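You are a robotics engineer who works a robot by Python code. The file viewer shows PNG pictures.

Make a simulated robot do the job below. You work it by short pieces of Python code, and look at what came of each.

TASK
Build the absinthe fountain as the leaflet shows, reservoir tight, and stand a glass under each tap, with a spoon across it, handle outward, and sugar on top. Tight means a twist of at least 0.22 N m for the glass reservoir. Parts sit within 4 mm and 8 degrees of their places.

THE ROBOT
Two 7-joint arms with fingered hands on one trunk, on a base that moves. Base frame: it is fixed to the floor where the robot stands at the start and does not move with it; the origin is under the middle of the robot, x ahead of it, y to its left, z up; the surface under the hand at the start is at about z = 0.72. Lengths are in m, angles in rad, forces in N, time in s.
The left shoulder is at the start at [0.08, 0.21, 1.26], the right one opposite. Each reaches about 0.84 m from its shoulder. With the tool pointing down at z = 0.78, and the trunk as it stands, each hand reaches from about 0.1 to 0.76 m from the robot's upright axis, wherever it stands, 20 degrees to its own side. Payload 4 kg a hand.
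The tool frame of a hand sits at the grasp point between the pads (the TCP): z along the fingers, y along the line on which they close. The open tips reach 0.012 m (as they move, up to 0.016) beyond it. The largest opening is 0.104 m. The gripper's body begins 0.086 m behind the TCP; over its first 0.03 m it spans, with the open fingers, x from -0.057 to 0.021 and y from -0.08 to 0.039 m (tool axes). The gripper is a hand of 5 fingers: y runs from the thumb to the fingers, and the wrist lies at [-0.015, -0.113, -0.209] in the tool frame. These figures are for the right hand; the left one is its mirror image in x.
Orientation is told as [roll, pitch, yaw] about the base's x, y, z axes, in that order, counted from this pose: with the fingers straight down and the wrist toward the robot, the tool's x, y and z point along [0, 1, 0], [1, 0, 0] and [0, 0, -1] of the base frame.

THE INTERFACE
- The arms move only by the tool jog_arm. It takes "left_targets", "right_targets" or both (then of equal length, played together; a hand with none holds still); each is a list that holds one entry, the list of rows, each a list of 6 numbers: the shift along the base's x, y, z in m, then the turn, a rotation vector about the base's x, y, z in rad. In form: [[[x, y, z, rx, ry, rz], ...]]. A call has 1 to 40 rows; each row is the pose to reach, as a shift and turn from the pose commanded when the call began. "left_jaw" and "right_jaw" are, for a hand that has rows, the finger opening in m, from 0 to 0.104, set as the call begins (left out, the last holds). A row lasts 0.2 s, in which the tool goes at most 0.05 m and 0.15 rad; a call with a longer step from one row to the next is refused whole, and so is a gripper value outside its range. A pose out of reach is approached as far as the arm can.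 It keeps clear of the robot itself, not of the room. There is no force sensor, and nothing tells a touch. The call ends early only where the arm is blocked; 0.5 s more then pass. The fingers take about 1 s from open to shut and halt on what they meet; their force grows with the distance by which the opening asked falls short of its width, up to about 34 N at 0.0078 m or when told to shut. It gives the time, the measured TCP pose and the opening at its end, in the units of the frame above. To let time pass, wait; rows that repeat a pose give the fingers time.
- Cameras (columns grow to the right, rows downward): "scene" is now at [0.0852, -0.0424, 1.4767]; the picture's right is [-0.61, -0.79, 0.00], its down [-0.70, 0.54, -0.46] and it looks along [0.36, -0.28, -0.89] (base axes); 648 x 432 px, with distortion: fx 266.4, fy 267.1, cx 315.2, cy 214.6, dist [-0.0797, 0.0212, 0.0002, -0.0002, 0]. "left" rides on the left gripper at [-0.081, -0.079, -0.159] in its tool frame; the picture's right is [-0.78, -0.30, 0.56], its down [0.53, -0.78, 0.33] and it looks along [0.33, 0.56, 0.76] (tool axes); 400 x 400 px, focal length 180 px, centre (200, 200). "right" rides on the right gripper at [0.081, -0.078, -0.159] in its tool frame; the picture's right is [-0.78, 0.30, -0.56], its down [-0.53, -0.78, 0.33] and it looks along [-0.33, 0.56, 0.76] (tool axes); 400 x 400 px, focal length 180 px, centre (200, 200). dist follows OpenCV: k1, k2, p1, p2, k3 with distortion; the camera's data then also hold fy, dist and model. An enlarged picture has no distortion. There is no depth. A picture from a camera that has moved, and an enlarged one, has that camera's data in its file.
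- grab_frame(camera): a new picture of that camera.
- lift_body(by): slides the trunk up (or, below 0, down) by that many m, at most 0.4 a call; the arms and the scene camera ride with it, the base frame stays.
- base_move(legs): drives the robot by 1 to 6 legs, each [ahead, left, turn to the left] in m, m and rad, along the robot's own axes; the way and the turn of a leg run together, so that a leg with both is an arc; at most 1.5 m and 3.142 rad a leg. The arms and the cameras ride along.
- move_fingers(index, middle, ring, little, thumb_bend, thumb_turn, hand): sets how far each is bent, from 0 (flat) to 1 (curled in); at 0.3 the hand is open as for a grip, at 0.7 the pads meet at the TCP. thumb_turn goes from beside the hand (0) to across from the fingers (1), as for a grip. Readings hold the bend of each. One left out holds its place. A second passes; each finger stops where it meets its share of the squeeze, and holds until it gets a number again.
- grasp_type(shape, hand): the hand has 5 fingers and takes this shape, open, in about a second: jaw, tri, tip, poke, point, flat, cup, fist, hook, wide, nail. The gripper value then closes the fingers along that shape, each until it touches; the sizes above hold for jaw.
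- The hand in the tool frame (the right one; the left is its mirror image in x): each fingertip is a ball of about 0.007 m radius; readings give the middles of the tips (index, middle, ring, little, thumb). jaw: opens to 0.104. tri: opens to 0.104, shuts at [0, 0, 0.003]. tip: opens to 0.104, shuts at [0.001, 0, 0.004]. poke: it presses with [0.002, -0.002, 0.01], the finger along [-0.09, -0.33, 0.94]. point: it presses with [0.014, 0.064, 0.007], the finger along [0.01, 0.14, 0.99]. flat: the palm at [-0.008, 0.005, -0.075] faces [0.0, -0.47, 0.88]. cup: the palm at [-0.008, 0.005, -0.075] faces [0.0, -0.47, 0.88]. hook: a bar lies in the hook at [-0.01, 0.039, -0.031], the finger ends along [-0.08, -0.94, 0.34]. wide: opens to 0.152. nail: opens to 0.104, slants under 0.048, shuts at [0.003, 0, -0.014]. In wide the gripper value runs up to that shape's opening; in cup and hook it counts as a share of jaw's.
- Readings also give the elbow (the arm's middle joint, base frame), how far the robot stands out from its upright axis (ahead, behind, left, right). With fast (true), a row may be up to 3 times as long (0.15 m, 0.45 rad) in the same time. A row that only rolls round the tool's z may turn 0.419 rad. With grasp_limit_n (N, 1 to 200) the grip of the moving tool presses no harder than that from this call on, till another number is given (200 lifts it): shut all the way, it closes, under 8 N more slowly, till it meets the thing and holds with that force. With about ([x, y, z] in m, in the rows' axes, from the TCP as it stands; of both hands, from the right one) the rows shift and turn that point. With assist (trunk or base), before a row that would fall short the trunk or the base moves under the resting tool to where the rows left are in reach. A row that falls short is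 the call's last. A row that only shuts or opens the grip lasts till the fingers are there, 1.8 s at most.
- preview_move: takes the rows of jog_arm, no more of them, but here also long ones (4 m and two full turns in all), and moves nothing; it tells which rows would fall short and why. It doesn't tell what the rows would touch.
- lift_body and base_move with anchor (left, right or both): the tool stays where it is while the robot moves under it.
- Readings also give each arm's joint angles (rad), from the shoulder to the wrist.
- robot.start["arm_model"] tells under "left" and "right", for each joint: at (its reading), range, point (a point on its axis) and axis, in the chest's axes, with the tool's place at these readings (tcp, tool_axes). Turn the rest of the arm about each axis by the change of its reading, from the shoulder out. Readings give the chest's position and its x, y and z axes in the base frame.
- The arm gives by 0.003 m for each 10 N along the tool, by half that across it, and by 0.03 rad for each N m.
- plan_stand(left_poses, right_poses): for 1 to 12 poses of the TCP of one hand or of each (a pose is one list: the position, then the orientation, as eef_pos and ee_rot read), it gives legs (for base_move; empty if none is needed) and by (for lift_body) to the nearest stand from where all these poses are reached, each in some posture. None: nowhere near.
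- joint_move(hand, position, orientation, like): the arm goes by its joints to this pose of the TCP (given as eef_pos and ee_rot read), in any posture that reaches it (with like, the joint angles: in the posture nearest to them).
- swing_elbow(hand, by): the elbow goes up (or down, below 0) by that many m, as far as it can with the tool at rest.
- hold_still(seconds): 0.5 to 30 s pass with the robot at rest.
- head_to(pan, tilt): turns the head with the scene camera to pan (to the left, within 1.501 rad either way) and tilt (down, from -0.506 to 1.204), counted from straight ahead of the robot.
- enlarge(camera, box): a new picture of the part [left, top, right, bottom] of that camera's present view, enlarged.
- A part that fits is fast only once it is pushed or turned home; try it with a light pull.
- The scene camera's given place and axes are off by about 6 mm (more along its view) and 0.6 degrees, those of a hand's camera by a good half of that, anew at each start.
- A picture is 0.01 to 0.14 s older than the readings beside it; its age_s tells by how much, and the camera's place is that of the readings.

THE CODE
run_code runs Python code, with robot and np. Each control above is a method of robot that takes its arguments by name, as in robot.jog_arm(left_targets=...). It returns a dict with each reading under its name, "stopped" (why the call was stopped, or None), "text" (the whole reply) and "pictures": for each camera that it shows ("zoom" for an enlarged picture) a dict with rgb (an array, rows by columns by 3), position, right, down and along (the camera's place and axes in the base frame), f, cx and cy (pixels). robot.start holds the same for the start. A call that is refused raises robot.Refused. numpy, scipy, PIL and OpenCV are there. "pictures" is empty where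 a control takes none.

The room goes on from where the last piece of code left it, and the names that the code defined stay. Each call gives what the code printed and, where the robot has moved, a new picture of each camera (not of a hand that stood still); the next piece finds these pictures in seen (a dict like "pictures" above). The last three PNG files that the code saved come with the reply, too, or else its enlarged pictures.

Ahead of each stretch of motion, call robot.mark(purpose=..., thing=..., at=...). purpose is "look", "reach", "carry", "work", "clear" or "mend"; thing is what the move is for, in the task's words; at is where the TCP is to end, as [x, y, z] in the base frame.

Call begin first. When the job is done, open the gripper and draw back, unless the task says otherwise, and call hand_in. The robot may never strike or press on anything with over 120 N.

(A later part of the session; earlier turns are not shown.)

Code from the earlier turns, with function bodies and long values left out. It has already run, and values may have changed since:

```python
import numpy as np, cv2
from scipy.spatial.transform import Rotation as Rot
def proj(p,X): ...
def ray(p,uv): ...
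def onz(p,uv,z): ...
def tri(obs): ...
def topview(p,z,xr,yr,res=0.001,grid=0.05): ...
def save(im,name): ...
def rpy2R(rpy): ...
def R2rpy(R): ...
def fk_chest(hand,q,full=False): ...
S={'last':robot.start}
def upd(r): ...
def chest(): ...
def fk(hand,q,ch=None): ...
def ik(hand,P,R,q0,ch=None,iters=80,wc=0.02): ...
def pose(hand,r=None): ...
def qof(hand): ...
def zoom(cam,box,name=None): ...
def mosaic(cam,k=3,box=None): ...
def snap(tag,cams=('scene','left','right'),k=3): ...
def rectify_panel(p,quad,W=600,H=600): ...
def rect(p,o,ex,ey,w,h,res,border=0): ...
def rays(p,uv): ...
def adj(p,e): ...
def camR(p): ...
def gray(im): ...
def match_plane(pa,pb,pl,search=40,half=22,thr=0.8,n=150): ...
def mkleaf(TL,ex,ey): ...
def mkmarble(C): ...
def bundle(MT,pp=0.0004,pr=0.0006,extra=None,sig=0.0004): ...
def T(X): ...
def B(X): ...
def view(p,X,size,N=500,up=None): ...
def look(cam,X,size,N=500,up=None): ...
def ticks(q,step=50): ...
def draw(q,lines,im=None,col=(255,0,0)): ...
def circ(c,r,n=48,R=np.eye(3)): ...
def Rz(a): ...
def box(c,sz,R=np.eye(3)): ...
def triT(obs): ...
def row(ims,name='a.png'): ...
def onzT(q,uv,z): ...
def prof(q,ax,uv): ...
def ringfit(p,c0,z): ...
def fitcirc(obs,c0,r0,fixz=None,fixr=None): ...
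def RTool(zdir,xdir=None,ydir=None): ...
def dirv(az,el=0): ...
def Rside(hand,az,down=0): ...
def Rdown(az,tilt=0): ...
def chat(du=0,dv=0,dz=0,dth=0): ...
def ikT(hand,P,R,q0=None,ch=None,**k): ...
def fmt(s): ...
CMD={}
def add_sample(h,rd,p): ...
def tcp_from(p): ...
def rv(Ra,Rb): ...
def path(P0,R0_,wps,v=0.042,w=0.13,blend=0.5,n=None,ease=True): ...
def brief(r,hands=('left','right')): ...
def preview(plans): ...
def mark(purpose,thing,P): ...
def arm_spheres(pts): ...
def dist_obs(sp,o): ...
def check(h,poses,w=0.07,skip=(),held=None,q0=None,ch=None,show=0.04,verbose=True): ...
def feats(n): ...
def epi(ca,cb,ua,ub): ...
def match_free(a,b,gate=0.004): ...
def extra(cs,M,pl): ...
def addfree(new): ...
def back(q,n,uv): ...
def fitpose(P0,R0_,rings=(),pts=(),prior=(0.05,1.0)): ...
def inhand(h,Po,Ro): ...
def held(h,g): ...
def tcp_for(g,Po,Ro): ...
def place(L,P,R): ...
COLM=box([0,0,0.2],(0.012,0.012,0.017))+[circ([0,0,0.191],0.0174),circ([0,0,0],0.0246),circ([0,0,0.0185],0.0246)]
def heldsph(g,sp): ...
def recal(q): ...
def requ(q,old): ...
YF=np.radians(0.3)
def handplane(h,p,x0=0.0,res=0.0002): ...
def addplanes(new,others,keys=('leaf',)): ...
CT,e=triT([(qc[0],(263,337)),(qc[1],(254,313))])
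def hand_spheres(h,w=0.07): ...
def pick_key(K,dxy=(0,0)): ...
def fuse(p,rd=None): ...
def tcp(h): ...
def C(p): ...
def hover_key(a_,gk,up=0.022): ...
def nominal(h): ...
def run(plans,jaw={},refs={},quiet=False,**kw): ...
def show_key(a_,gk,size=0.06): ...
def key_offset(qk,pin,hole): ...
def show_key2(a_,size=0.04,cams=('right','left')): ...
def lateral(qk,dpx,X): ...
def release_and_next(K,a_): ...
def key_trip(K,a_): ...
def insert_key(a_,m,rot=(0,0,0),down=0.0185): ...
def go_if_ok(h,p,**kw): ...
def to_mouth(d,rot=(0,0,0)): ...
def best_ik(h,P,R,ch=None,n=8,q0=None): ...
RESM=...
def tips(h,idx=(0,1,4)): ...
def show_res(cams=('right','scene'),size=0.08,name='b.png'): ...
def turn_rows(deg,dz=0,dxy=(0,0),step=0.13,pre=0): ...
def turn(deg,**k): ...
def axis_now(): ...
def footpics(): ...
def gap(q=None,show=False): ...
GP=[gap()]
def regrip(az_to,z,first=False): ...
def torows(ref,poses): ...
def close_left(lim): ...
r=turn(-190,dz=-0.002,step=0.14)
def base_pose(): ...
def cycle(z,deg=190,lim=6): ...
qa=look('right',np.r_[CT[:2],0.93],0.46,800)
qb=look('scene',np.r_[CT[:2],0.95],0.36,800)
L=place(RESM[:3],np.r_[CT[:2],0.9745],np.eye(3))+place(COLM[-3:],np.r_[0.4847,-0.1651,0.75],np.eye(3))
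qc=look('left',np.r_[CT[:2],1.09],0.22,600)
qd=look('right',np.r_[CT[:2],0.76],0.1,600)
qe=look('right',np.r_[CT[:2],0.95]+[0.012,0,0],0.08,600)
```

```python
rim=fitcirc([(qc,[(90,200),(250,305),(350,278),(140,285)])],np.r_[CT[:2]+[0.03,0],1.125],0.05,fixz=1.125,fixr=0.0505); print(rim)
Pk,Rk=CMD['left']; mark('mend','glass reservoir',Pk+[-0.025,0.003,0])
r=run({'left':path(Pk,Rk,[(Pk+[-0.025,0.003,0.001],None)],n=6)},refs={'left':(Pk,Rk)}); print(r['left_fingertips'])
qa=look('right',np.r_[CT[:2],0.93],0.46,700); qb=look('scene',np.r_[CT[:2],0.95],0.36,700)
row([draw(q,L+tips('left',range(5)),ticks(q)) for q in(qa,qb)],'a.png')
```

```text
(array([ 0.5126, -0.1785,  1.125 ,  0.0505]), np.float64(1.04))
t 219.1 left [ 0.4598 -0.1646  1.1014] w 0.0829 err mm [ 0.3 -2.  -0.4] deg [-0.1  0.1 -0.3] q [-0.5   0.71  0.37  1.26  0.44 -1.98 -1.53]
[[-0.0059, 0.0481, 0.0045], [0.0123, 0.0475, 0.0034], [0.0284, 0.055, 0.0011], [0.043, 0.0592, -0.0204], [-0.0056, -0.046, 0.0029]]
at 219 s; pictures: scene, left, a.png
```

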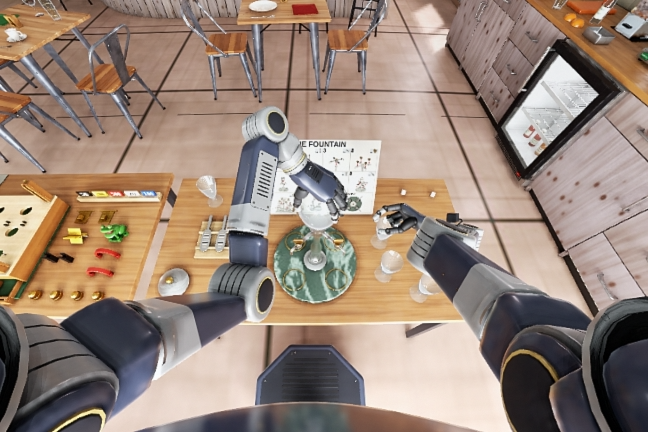

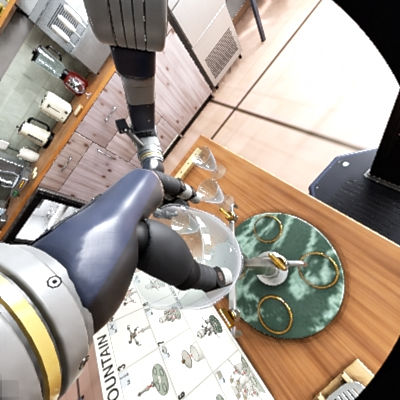

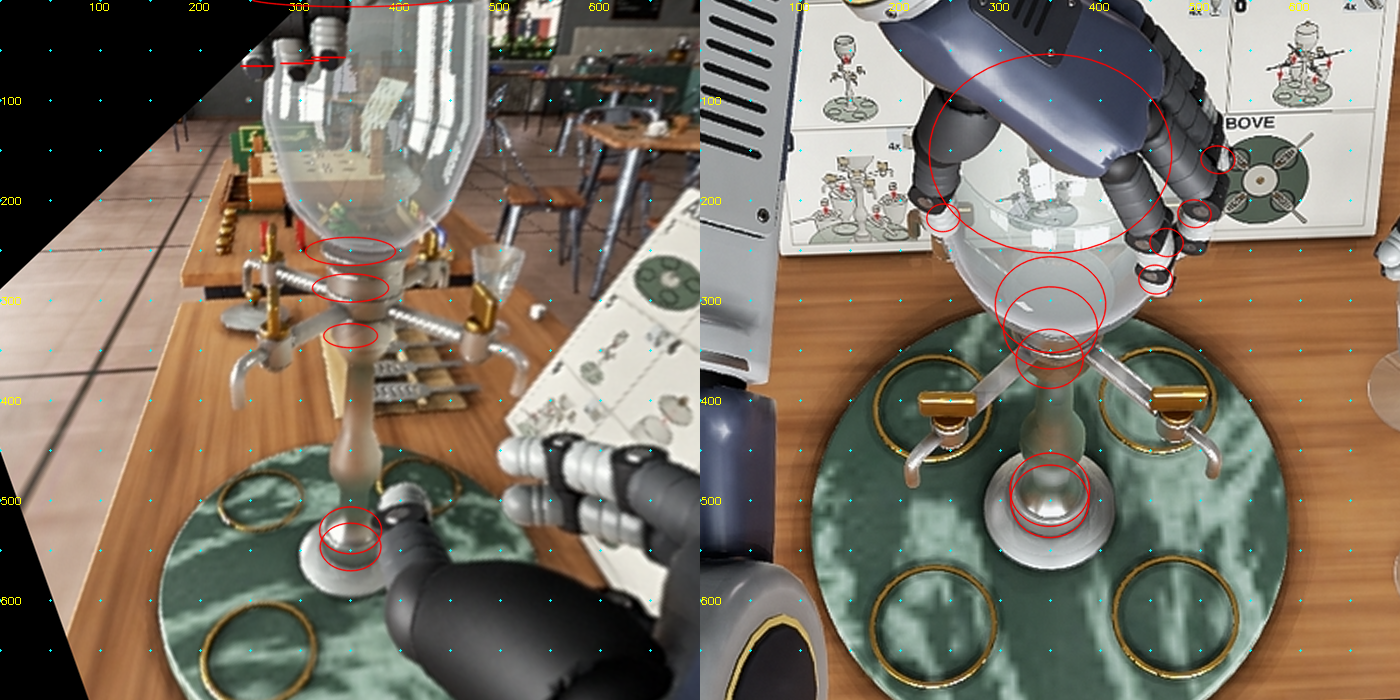

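```python
Pk,Rk=CMD['left']; r=run({'left':[(Pk,Rk)]},refs={'left':(Pk,Rk)},jaw={'left':0.135})
qa=look('right',np.r_[CT[:2],0.93],0.46,700); qb=look('scene',np.r_[CT[:2],0.95],0.36,700)
row([draw(q,L+tips('left',range(5)),ticks(q)) for q in(qa,qb)],'a.png'); GP.append(gap()); qe=look('right',np.r_[CT[:2],0.95],0.08,700); row([ticks(GP[-1]),ticks(qe)],'b.png'); base_pose()
```

```text
t 220.9 left [ 0.4602 -0.1647  1.1018] w 0.1376 err mm [ 0.6 -2.1 -0. ] deg [-0.1  0.  -0.2] q [-0.5   0.71  0.37  1.26  0.44 -1.98 -1.53]
edges [(124, -7.4), (178, -9.9), (244, -3.5), (263, 6.8), (270, -6.5), (365, -3.2), (371, 10.3), (377, -5.3), (522, -8.8), (536, 7.4), (672, -7.2), (689, 3.3)]
base centre [ 0.4847 -0.1651] yaw 0.23
at 221 s; pictures: scene, left, a.png, b.png
```

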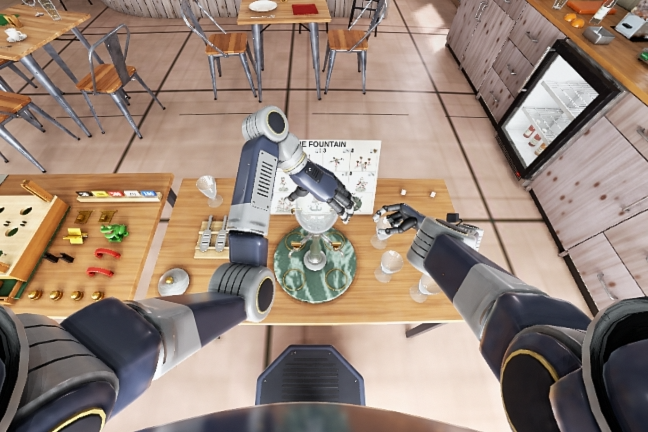

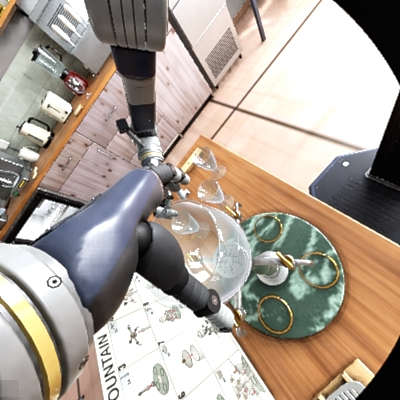

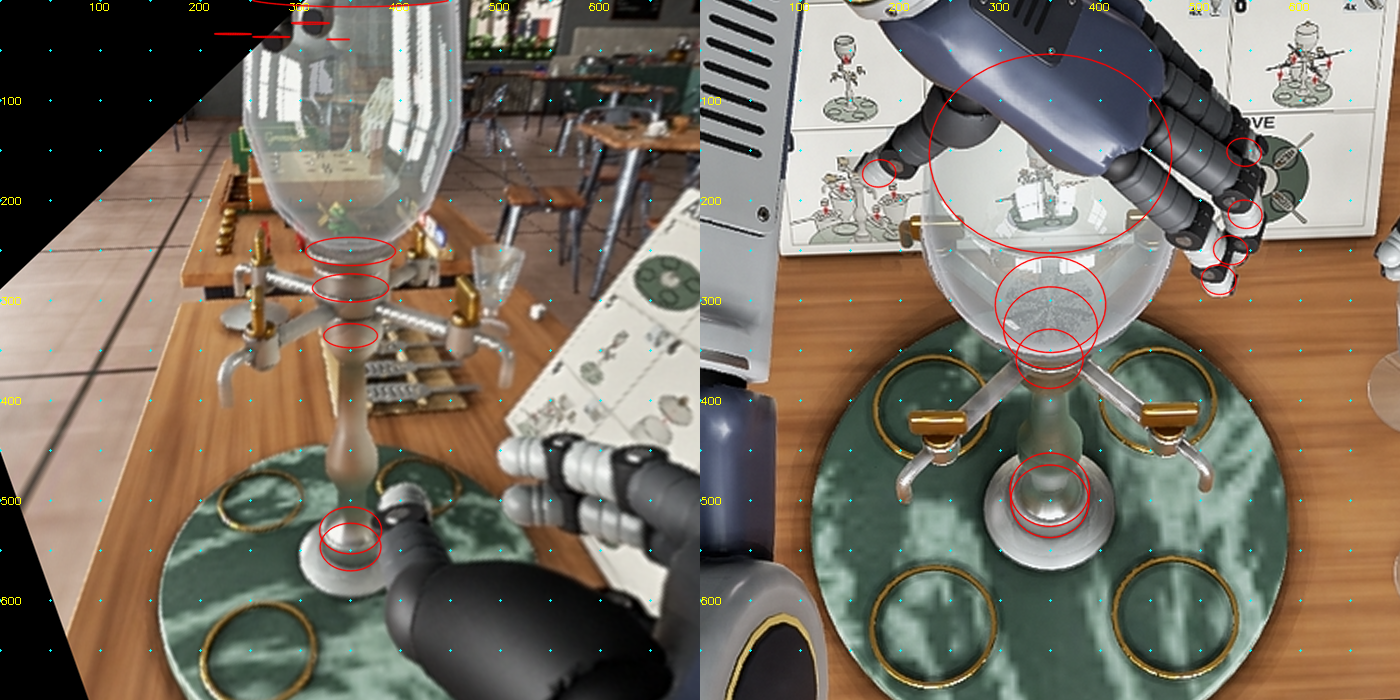

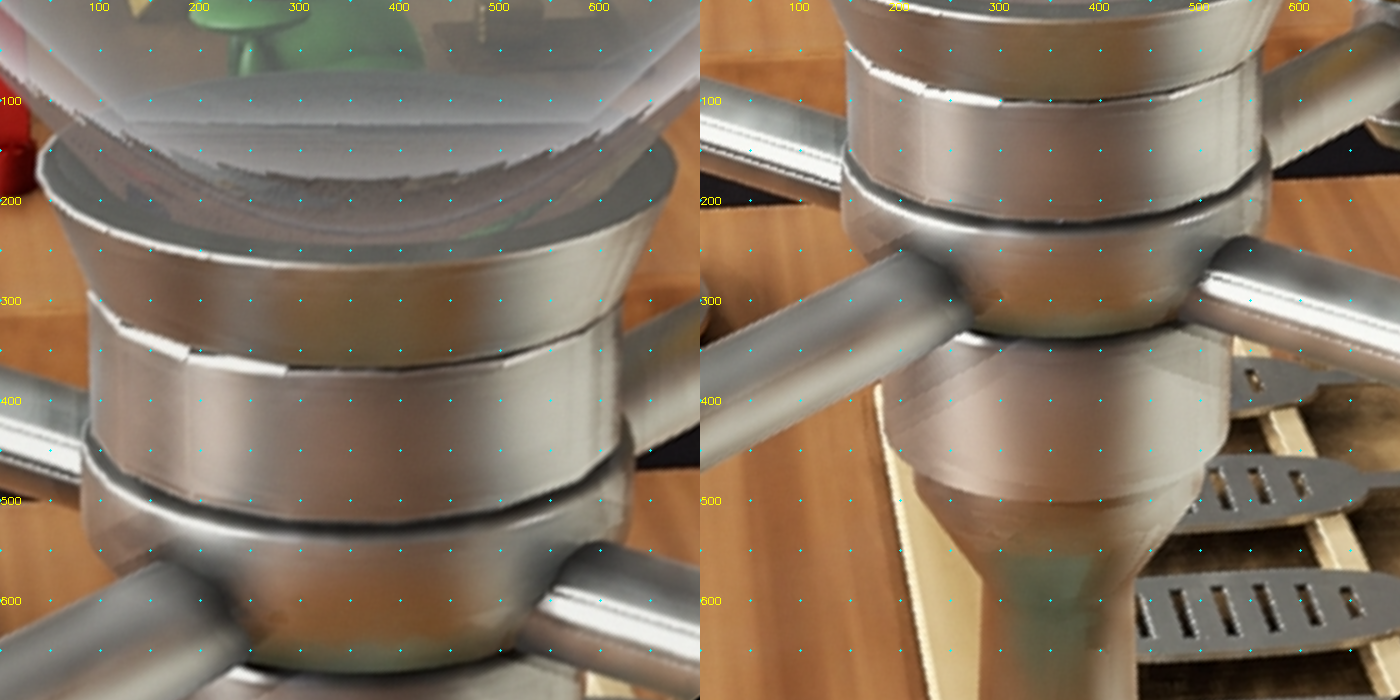

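```python
P,R=tcp('left'); az=np.degrees(np.arctan2(R[1,1],R[0,1])); Pt=np.r_[CT[:2],1.101]+[0.0003,0,0]
mark('reach','glass reservoir',Pt)
p=path(P,R,[(Pt,Rdown(az+15)),(Pt,Rdown(0))],v=0.012,w=0.14); r=go_if_ok('left',p)
qr=[look(c,np.r_[CT[:2],1.09],0.2,600) for c in('left','scene')]; row([draw(q,L[:3]+tips('left',range(5)),ticks(q)) for q in qr],'a.png')
```

```text
t 224.6 left [ 0.485  -0.1647  1.1019] w 0.1375 err mm [0.1 0.8 0.9] deg [ 0.2 -0.   0.4] q [-1.02  0.47  0.51  1.66 -0.52 -1.46  0.39]
at 225 s; pictures: scene, left, a.png
```

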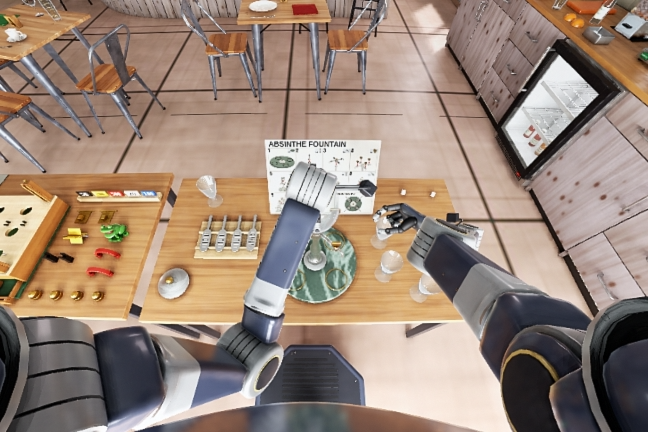

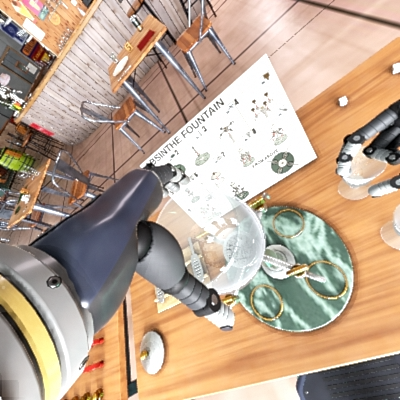

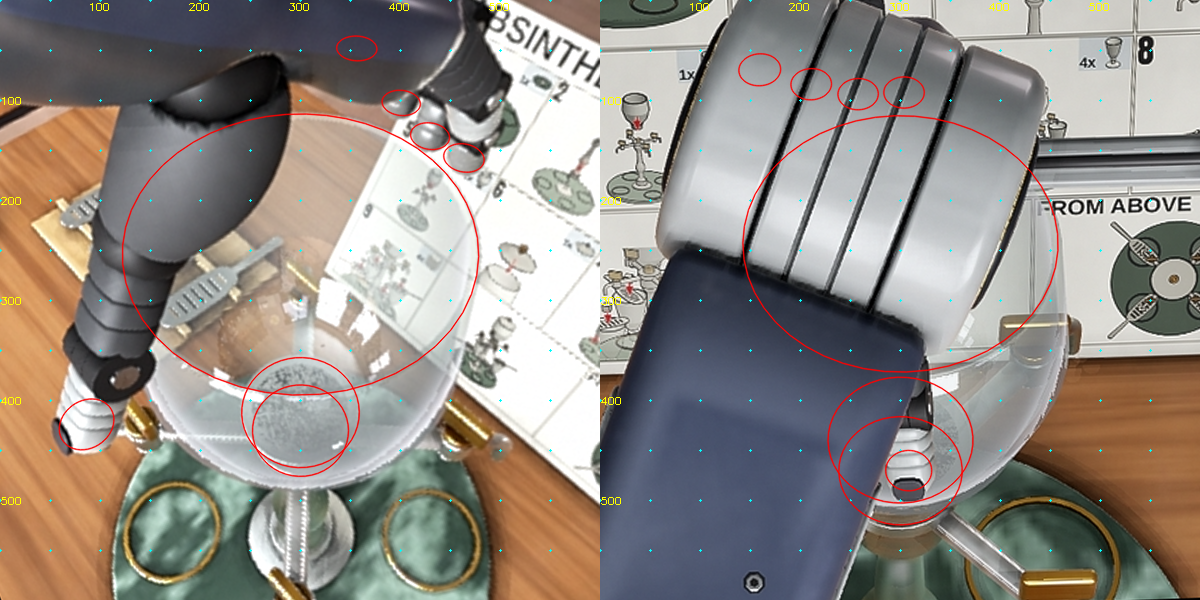

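```python
mark('work','glass reservoir',tcp('left')[0])
def lag():
    P,R=tcp('left'); return np.degrees(rv(CMD['left'][1],R))[2]
l0=lag(); r=close_left(22); print(r['left_fingertips']); l1=lag(); print('baseline',l0,l1)
LB=(l0+l1)/2; FP=[]
def hubpic(): return look('right',np.r_[CT[:2],0.982],0.075,500)
FP.append(hubpic())
for i in range(3):
    r=turn(-5); l=lag()-LB; print('  lag %.2f deg -> %.2f Nm'%(l,np.radians(l)/0.03)); FP.append(hubpic())
    if l>0.7: break
row([ticks(q) for q in FP],'a.png')
```

```text
t 226.3 left [ 0.4832 -0.1648  1.1027] w 0.1067 err mm [-1.6  0.7  1.7] deg [0.1 0.3 0.3] q [-1.02  0.47  0.51  1.66 -0.52 -1.47  0.39]
[[-0.0061, 0.0628, -0.0004], [0.0103, 0.0594, 0.0043], [0.028, 0.0537, -0.0006], [0.0421, 0.0532, -0.0163], [-0.0006, -0.0602, 0.0009]]
baseline 0.3747740516446719 0.2574276633555595
t 227.3 left [ 0.4844 -0.165   1.1027] w 0.0986 err mm [-0.5  0.5  1.7] deg [ 0.1 -0.4  0.6] q [-1.02  0.46  0.54  1.68 -0.46 -1.44  0.3 ]
  lag 0.32 deg -> 0.18 Nm
t 228.1 left [ 0.4841 -0.1644  1.1032] w 0.0979 err mm [-0.8  1.1  2.2] deg [ 0.2 -0.6  1.3] q [-1.    0.44  0.54  1.69 -0.4  -1.43  0.21]
  lag 0.95 deg -> 0.55 Nm
at 228 s; pictures: scene, left, a.png
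```

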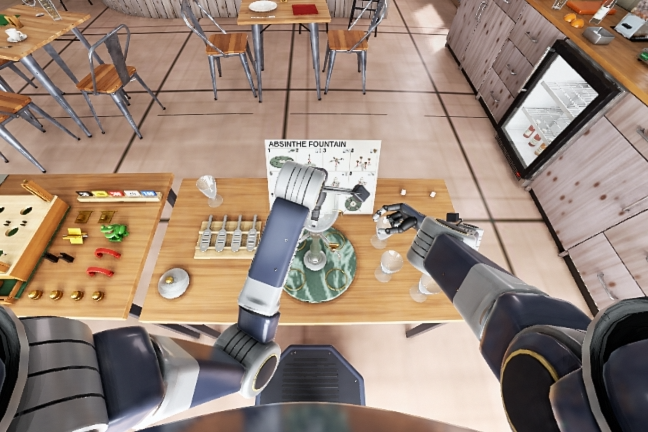

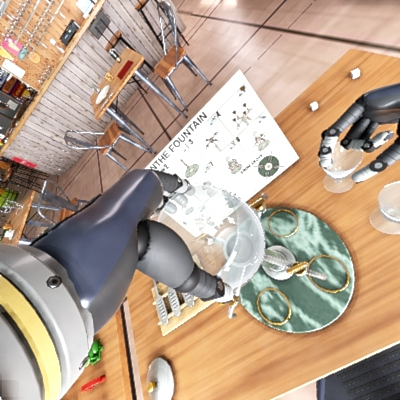

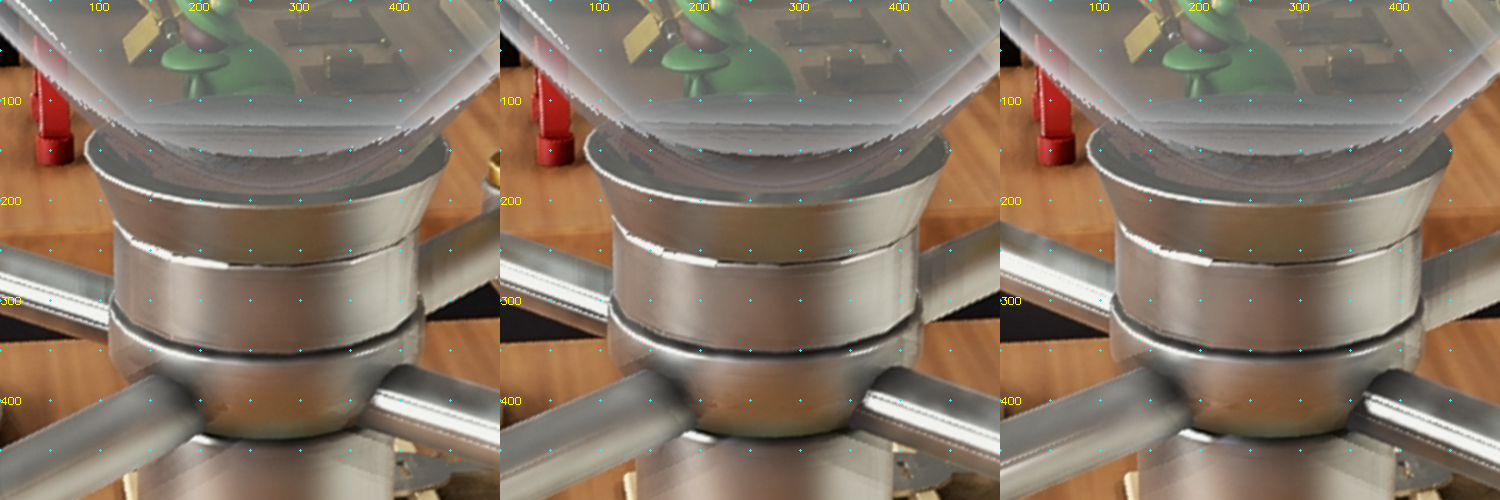

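```python
def farpic():
    return robot.enlarge(camera='left',box=[0,0,190,190])['pictures']['zoom']
def rot_between(a,b):
    ga,gb=[cv2.cvtColor(x['rgb'],cv2.COLOR_RGB2GRAY) for x in(a,b)]
    m=np.ones_like(ga); m[290:,170:]=0
    p=cv2.goodFeaturesToTrack(ga,300,0.02,8,mask=m); q,st,_=cv2.calcOpticalFlowPyrLK(ga,gb,p,None,winSize=(25,25),maxLevel=3); p,q=p[st[:,0]>0,0],q[st[:,0]>0,0]
    da=rays(a,p); b2=dict(a,f=b['f'],cx=b['cx'],cy=b['cy']); db=rays(b2,q); ok=np.ones(len(p),bool)
    for i in range(4):
        Q,_=Rot.align_vectors(da[ok],db[ok]); e=np.linalg.norm(Q.apply(db)-da,axis=1); ok=e<max(2.5*np.median(e[ok]),2e-4)
    print('n',ok.sum(),'resid mrad %.2f'%(1e3*np.median(e[ok]))); return np.degrees(T(Q.as_rotvec()))
fa=farpic(); Pk,Rk=CMD['left']; r=run({'left':[(Pk,Rk)]},refs={'left':(Pk,Rk)},jaw={'left':0.116}); fb=farpic()
sb=rot_between(fa,fb); print('spring-back deg',sb,'-> %.2f Nm'%(-np.radians(sb[2])/0.03),'lag',lag()-LB)
def hubyaw(show='a.png'):
    qs=[look(c,np.r_[CT[:2],0.965],0.26,800) for c in('right','left')]
    return qs
HUB2=[circ(0.078*dirv(a)+[0,0,0.0325],0.0085) for a in(45,135,225,315)]+[np.array([0.105*dirv(a)+[0,0,0.002],0.105*dirv(a)+[0,0,0.018]]) for a in(45,135,225,315)]
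qs=hubyaw(); row([draw(q,place(HUB2,np.r_[CT[:2],0.94],Rz(YF)),ticks(q)) for q in qs],'a.png'); base_pose()
```

```text
t 230.0 left [ 0.4849 -0.1655  1.1016] w 0.1173 err mm [-0.   0.1  0.6] deg [ 0.2 -0.2  0.1] q [-1.    0.44  0.54  1.69 -0.38 -1.42  0.19]
n 260 resid mrad 0.23
spring-back deg [ 0.0936  0.1292 -1.376 ] -> 0.80 Nm lag -0.21603042056437263
base centre [ 0.4847 -0.1651] yaw 0.23
at 230 s; pictures: scene, left, a.png
```

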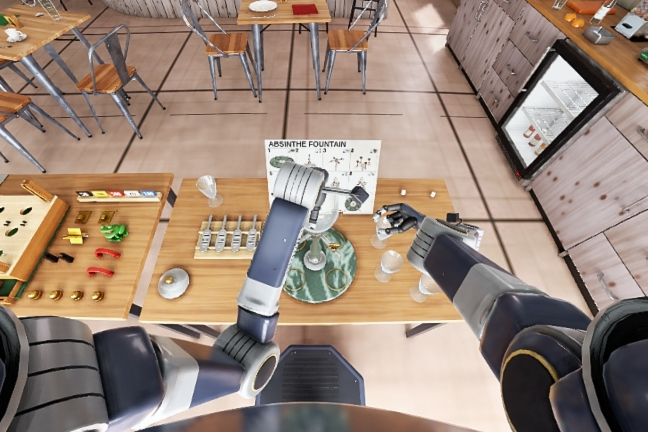

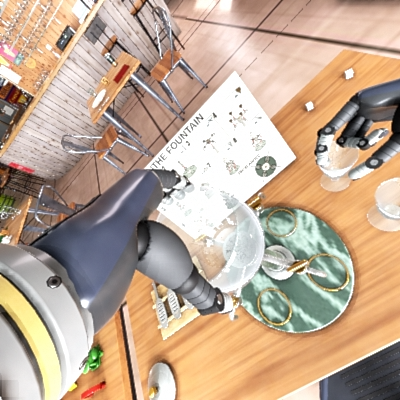

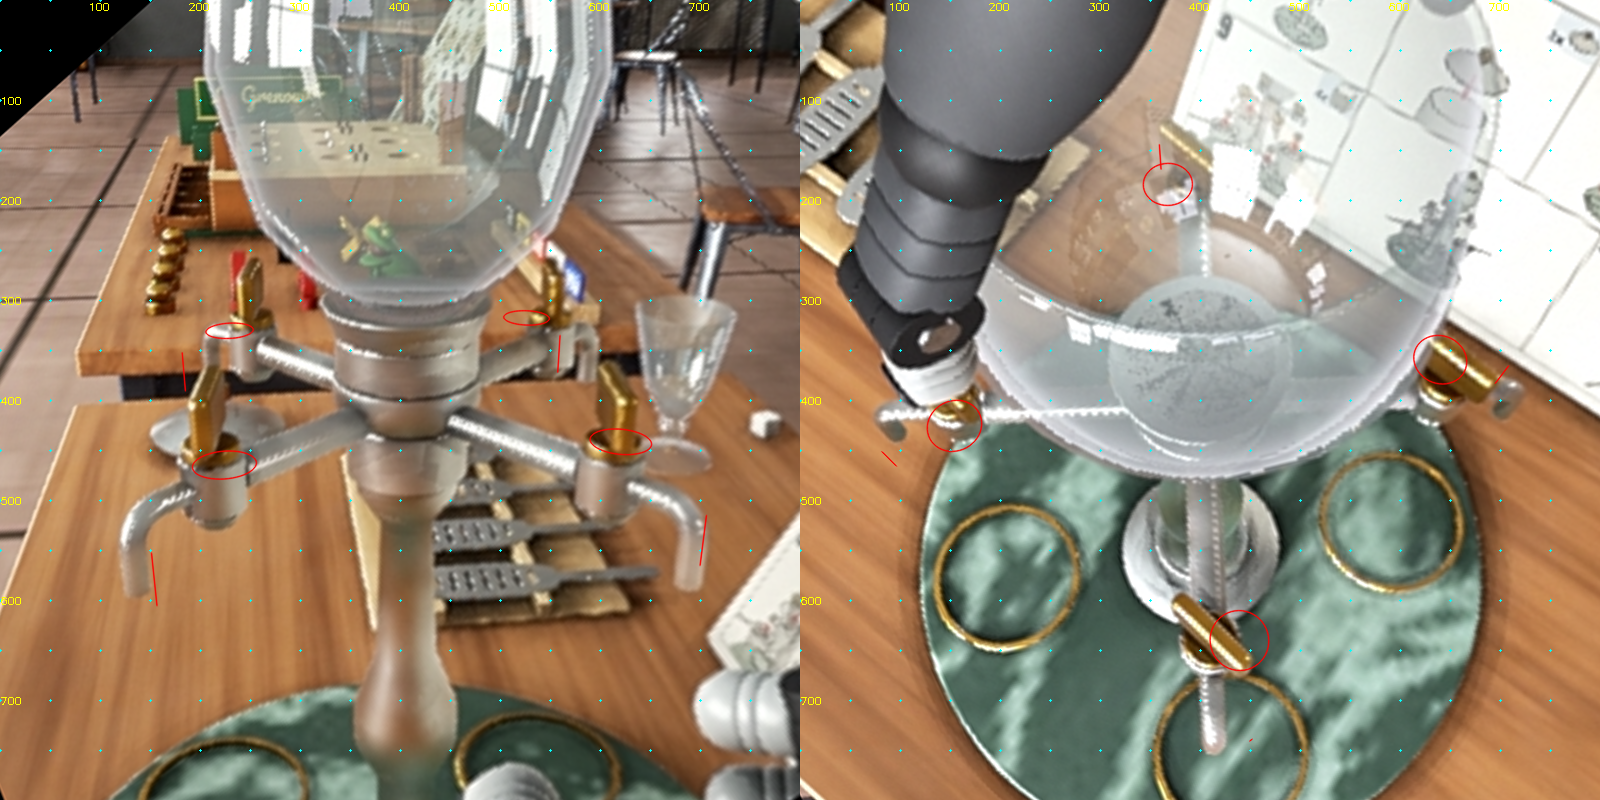

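```python
def sp(a): return 0.105*dirv(a)+[0,0,0.002]
Ph,Rh_=fitpose(np.r_[CT[:2],0.94],np.eye(3),pts=[(qs[1],sp(-45),(413,742)),(qs[1],sp(225),(95,430)),(qs[1],sp(45),(706,406)),(qs[0],sp(225),(137,592)),(qs[0],sp(-45),(689,583)),(qs[0],sp(45),(587,376))],prior=(0.01,0.1))
yaw=np.degrees(Rot.from_matrix(Rh_).as_rotvec()[2])
r=close_left(8); r=turn(0.25-yaw+0.5,step=0.04)
qs=hubyaw(); row([draw(q,place(HUB2,np.r_[CT[:2],0.94],Rz(YF)),ticks(q)) for q in qs],'a.png')
```

```text
fit rms 41.03 mm P [ 0.4617 -0.1745  0.9747] rot deg [ 73.4657 -37.6481 -56.6224]
t 230.9 left [ 0.4852 -0.1649  1.1008] w 0.1077 err mm [ 0.4  0.7 -0.2] deg [ 0.1 -0.3  0.1] q [-1.    0.44  0.54  1.69 -0.38 -1.42  0.19]
t 236.9 left [ 0.4848 -0.1649  1.1023] w 0.0985 err mm [-0.1  0.6  1.3] deg [ 0.3 -0.1  0.1] q [-1.1   0.7   0.55  1.32 -1.01 -1.73  1.19]
at 237 s; pictures: scene, left, a.png
```

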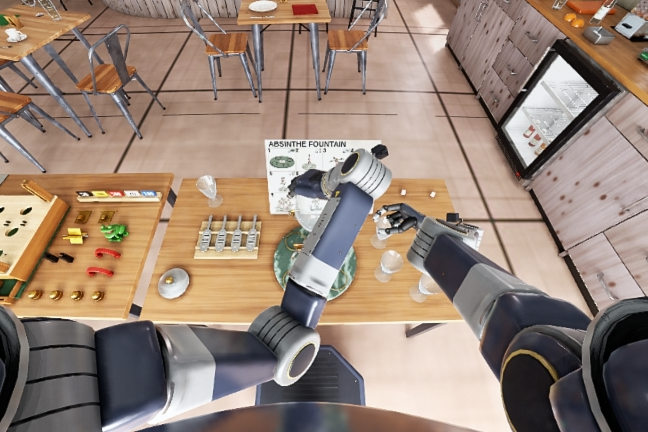

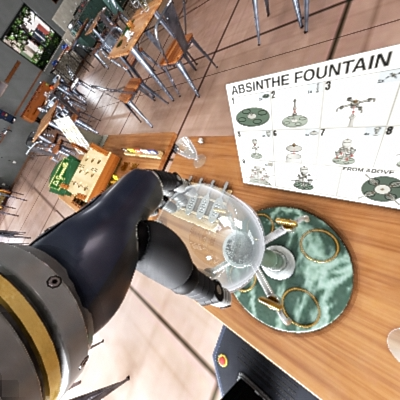

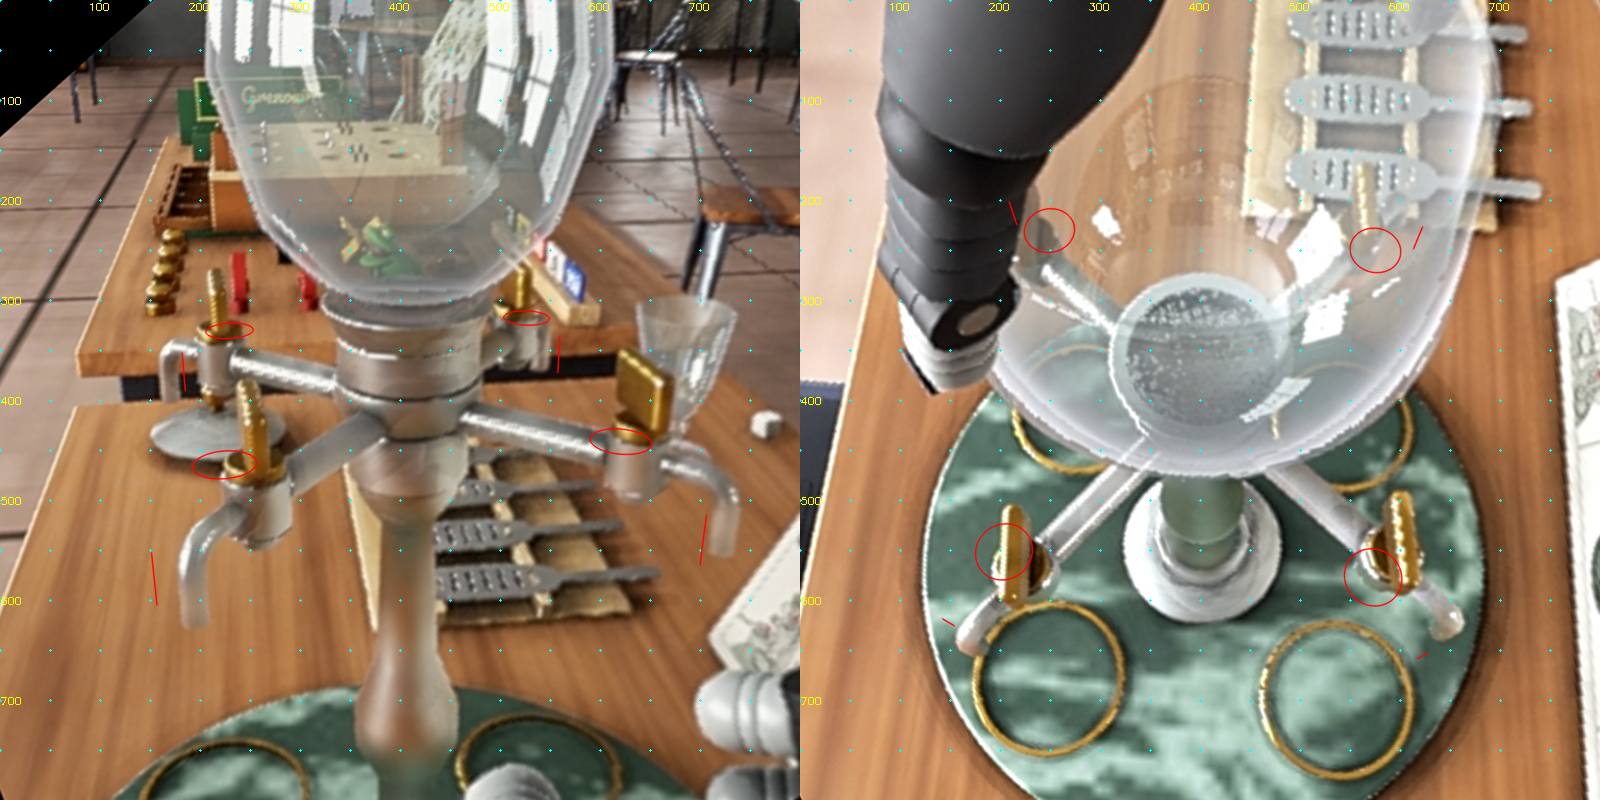

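```python
mark('mend','glass reservoir',tcp('left')[0])
LB=0.2; r=turn(-32,lim=22); print('lag',lag()-LB)
for i in range(6):
    if lag()-LB>0.6: break
    r=turn(-5 if lag()-LB<0.25 else -3); l=lag()-LB; print('  lag %.2f deg -> %.2f Nm'%(l,np.radians(l)/0.03))
P,R=tcp('left'); print('az',np.degrees(np.arctan2(R[1,1],R[0,1])))
GP.append(gap()); qs=hubyaw(); row([draw(q,place(HUB2,np.r_[CT[:2],0.94],Rz(YF)),ticks(q)) for q in qs],'a.png')
```

```text
t 238.5 left [ 0.4835 -0.1656  1.103 ] w 0.0982 err mm [-1.4 -0.1  2. ] deg [ 0.2 -0.2  0.6] q [-1.08  0.53  0.52  1.58 -0.72 -1.53  0.68]
lag 0.43798377220935664
t 239.1 left [ 0.484  -0.1648  1.1032] w 0.0982 err mm [-0.8  0.7  2.2] deg [ 0.2 -0.3  0.8] q [-1.07  0.51  0.52  1.6  -0.69 -1.52  0.63]
  lag 0.56 deg -> 0.32 Nm
t 239.9 left [ 0.4831 -0.1661  1.1026] w 0.0983 err mm [-1.8 -0.5  1.6] deg [ 0.1 -0.2  0.8] q [-1.06  0.5   0.52  1.61 -0.65 -1.5   0.57]
  lag 0.57 deg -> 0.33 Nm
t 240.7 left [ 0.4836 -0.1648  1.1028] w 0.0981 err mm [-1.2  0.8  1.8] deg [ 0.2 -0.3  1. ] q [-1.05  0.49  0.52  1.63 -0.61 -1.49  0.52]
  lag 0.76 deg -> 0.44 Nm
az 7.32896459196242
edges [(128, -8.1), (133, 3.0), (181, -12.4), (267, 7.8), (273, -8.2), (373, 11.4), (381, -7.1), (525, -10.3), (539, 9.7), (675, -5.8), (684, 4.1), (693, 3.0)]
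at 241 s; pictures: scene, left, a.png
```

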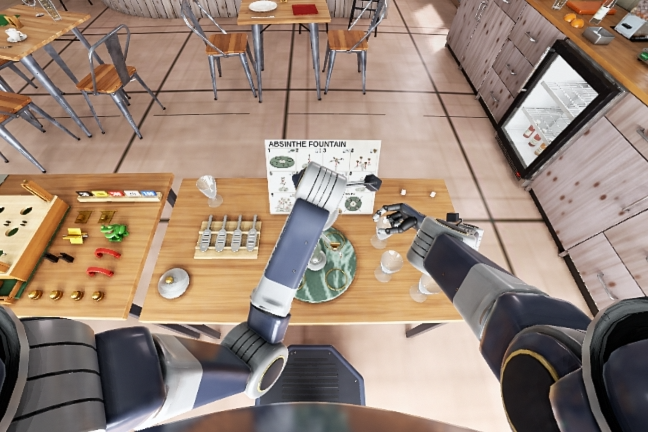

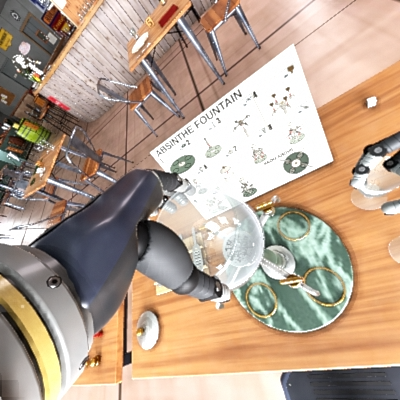

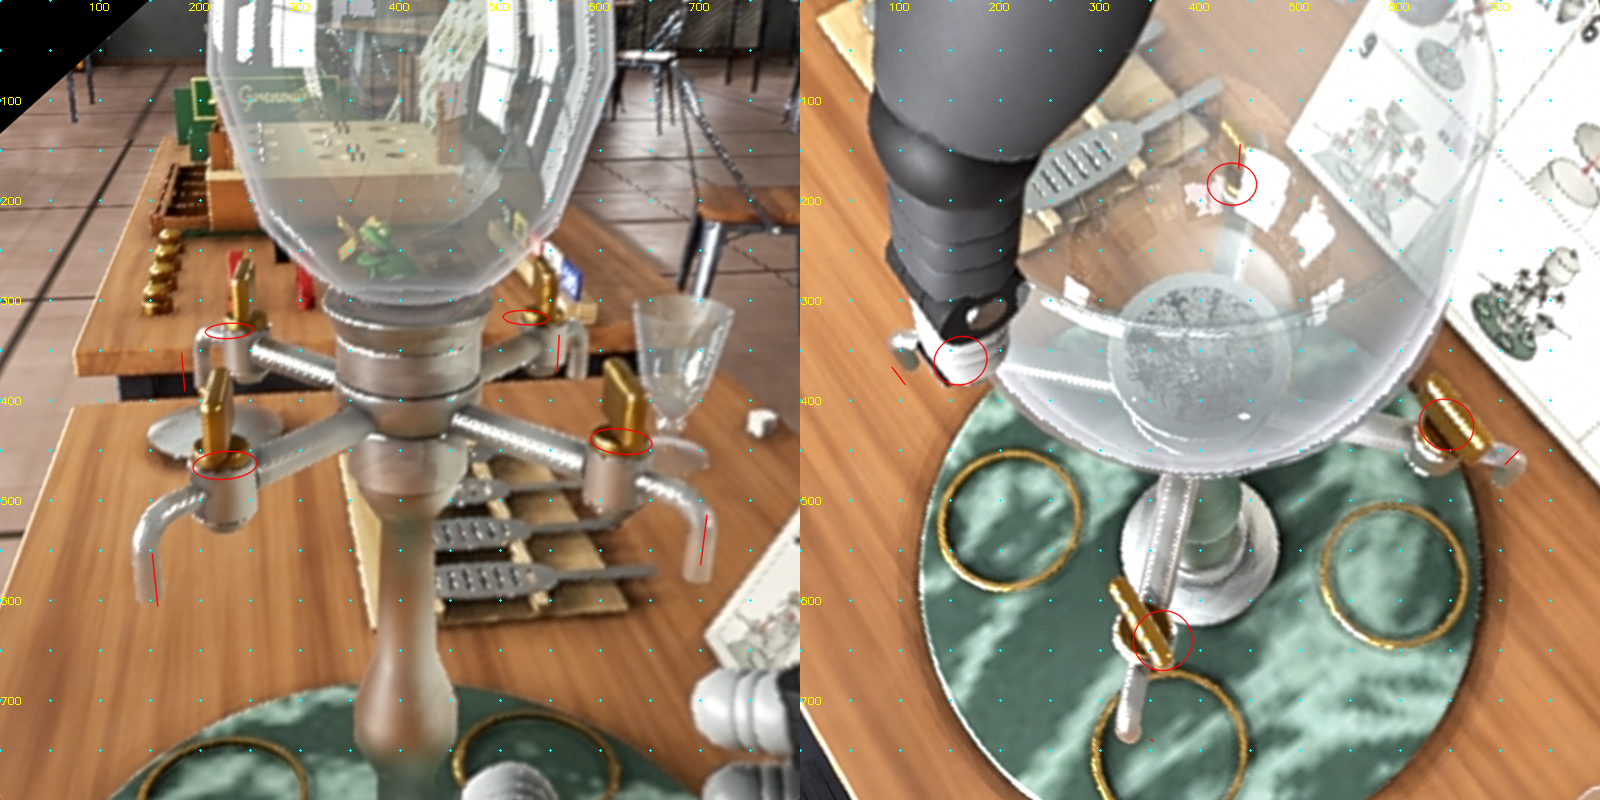

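```python
for i in range(4):
    r=turn(-3.5); l=lag()-0.1; print('  lag %.2f deg -> %.2f Nm'%(l,np.radians(l)/0.03))
    if l>1.08: break
P,R=tcp('left'); print('az',np.degrees(np.arctan2(R[1,1],R[0,1])))
GP.append(gap()); qs=hubyaw(); row([draw(q,place(HUB2,np.r_[CT[:2],0.94],Rz(YF)),ticks(q)) for q in qs],'a.png'); base_pose()
```

```text
t 241.4 left [ 0.4835 -0.165   1.1022] w 0.0982 err mm [-1.4  0.5  1.2] deg [ 0.1 -0.3  0.8] q [-1.04  0.47  0.52  1.65 -0.56 -1.48  0.45]
  lag 0.68 deg -> 0.39 Nm
t 242.0 left [ 0.4832 -0.1651  1.102 ] w 0.0981 err mm [-1.7  0.4  1. ] deg [ 0.1 -0.3  0.9] q [-1.03  0.46  0.52  1.66 -0.52 -1.46  0.39]
  lag 0.81 deg -> 0.47 Nm
t 242.8 left [ 0.4827 -0.1651  1.1023] w 0.0981 err mm [-2.1  0.4  1.3] deg [ 0.1 -0.3  0.9] q [-1.01  0.45  0.52  1.68 -0.47 -1.45  0.32]
  lag 0.82 deg -> 0.48 Nm
t 243.5 left [ 0.4839 -0.1653  1.1021] w 0.0981 err mm [-1.   0.3  1.1] deg [ 0.1 -0.3  0.9] q [-1.02  0.45  0.55  1.69 -0.43 -1.43  0.24]
  lag 0.77 deg -> 0.45 Nm
az -6.758278916249014
edges [(132, -7.3), (137, 2.6), (186, -9.4), (252, -3.2), (271, 7.6), (278, -7.2), (372, -4.1), (378, 12.4), (385, -4.2), (529, -8.4), (543, 9.2), (679, -6.4), (689, 3.8)]
base centre [ 0.4849 -0.1653] yaw 0.23
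at 244 s; pictures: scene, left, a.png
```

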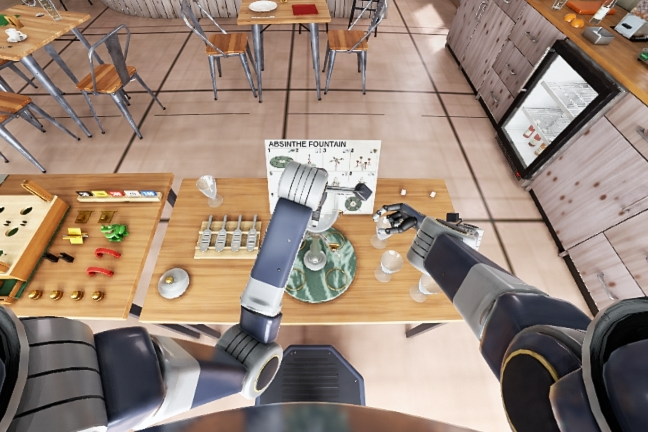

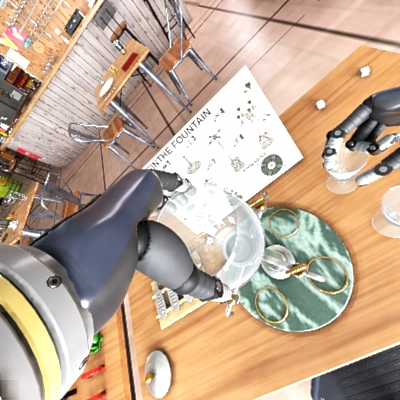

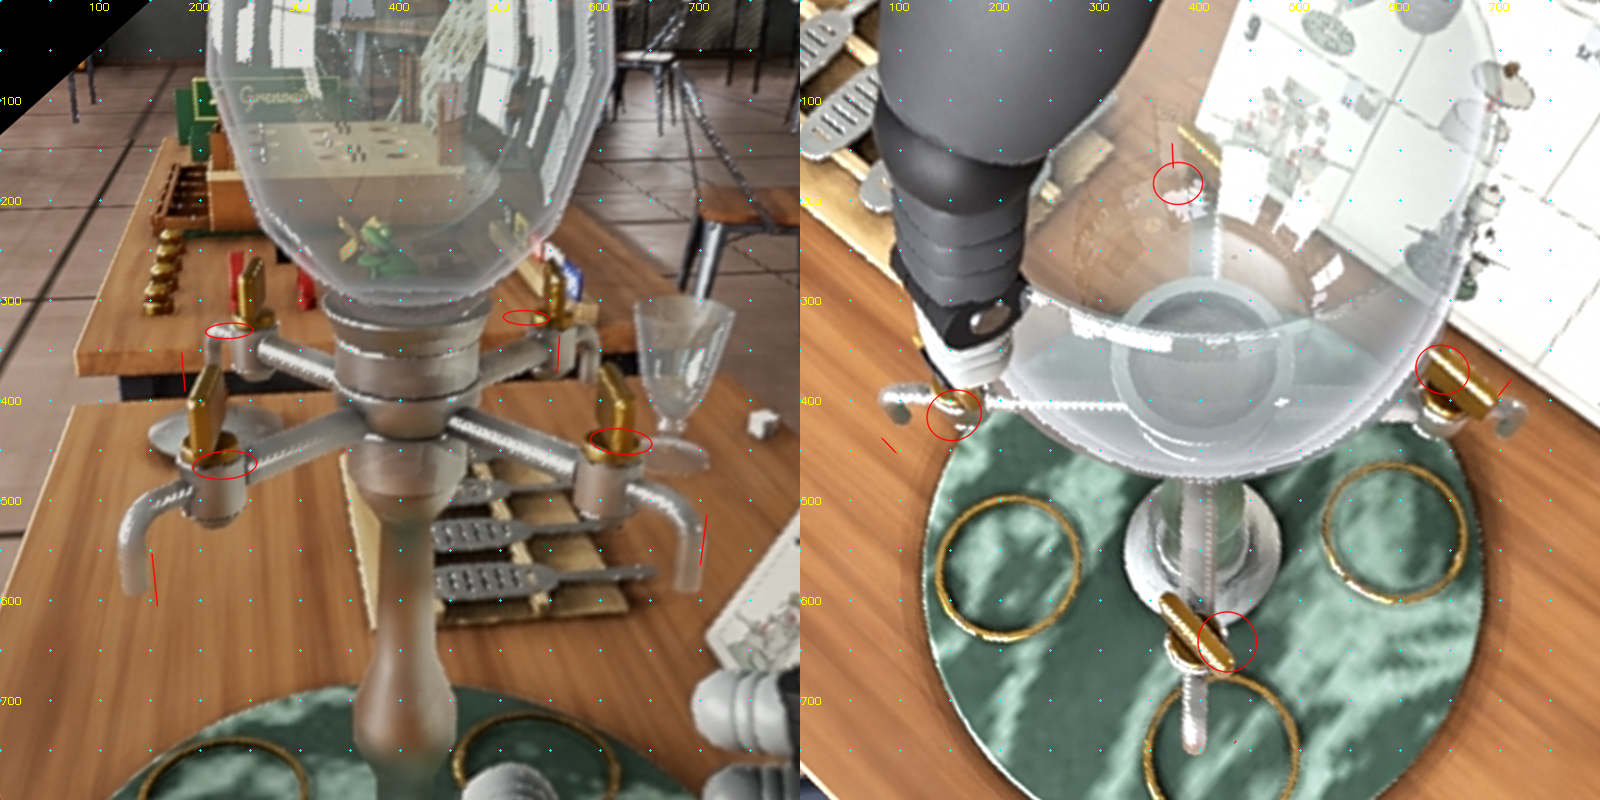

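```python
FQ=[FP[-1],hubpic()]
for i in range(2):
    r=turn(-3.5); l=lag()-0.1; print('  lag %.2f deg -> %.2f Nm'%(l,np.radians(l)/0.03)); FQ.append(hubpic())
    if l>1.08: break
row([ticks(q) for q in FQ],'a.png')
```

```text
t 244.2 left [ 0.4838 -0.1644  1.1026] w 0.0982 err mm [-1.1  1.1  1.6] deg [ 0.  -0.1  1. ] q [-1.    0.45  0.55  1.7  -0.38 -1.43  0.18]
  lag 0.94 deg -> 0.55 Nm
t 245.0 left [ 0.4845 -0.1642  1.1031] w 0.0981 err mm [-0.4  1.4  2.1] deg [ 0.1 -0.4  1.6] q [-0.99  0.44  0.55  1.7  -0.34 -1.42  0.12]
  lag 1.48 deg -> 0.86 Nm
at 245 s; pictures: scene, left, a.png
```

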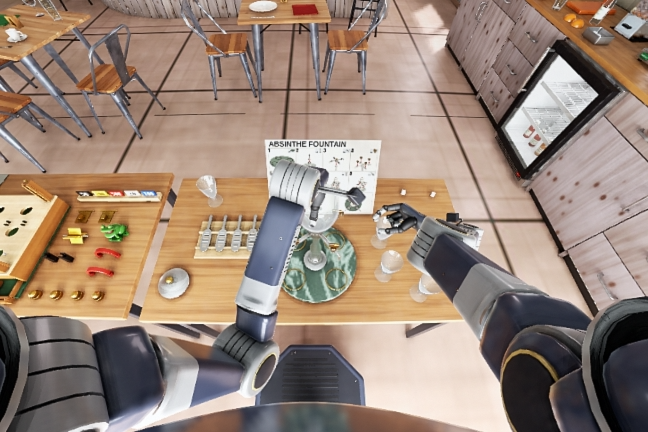

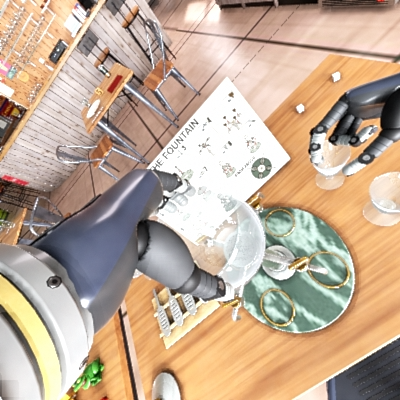

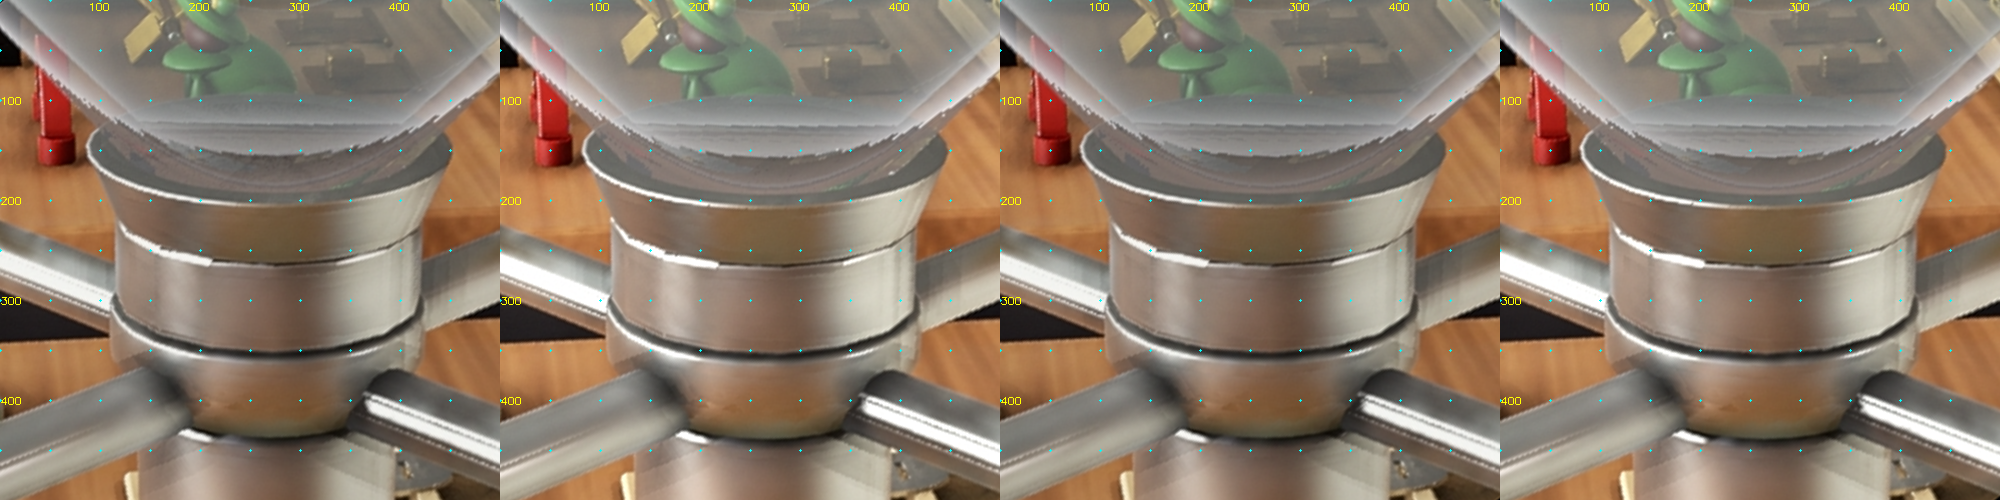

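```python
mark('work','glass reservoir',tcp('left')[0])
r=turn(7,step=0.05); print('lag',lag())
qs=hubyaw(); row([draw(q,place(HUB2,np.r_[CT[:2],0.94],Rz(YF)),ticks(q)) for q in qs],'a.png')
```

```text
t 246.3 left [ 0.4855 -0.1656  1.1033] w 0.0983 err mm [ 0.6 -0.   2.3] deg [-0.2 -0.6  0.3] q [-1.01  0.45  0.55  1.69 -0.42 -1.43  0.24]
lag 0.32290032458529727
at 246 s; pictures: scene, left, a.png
```

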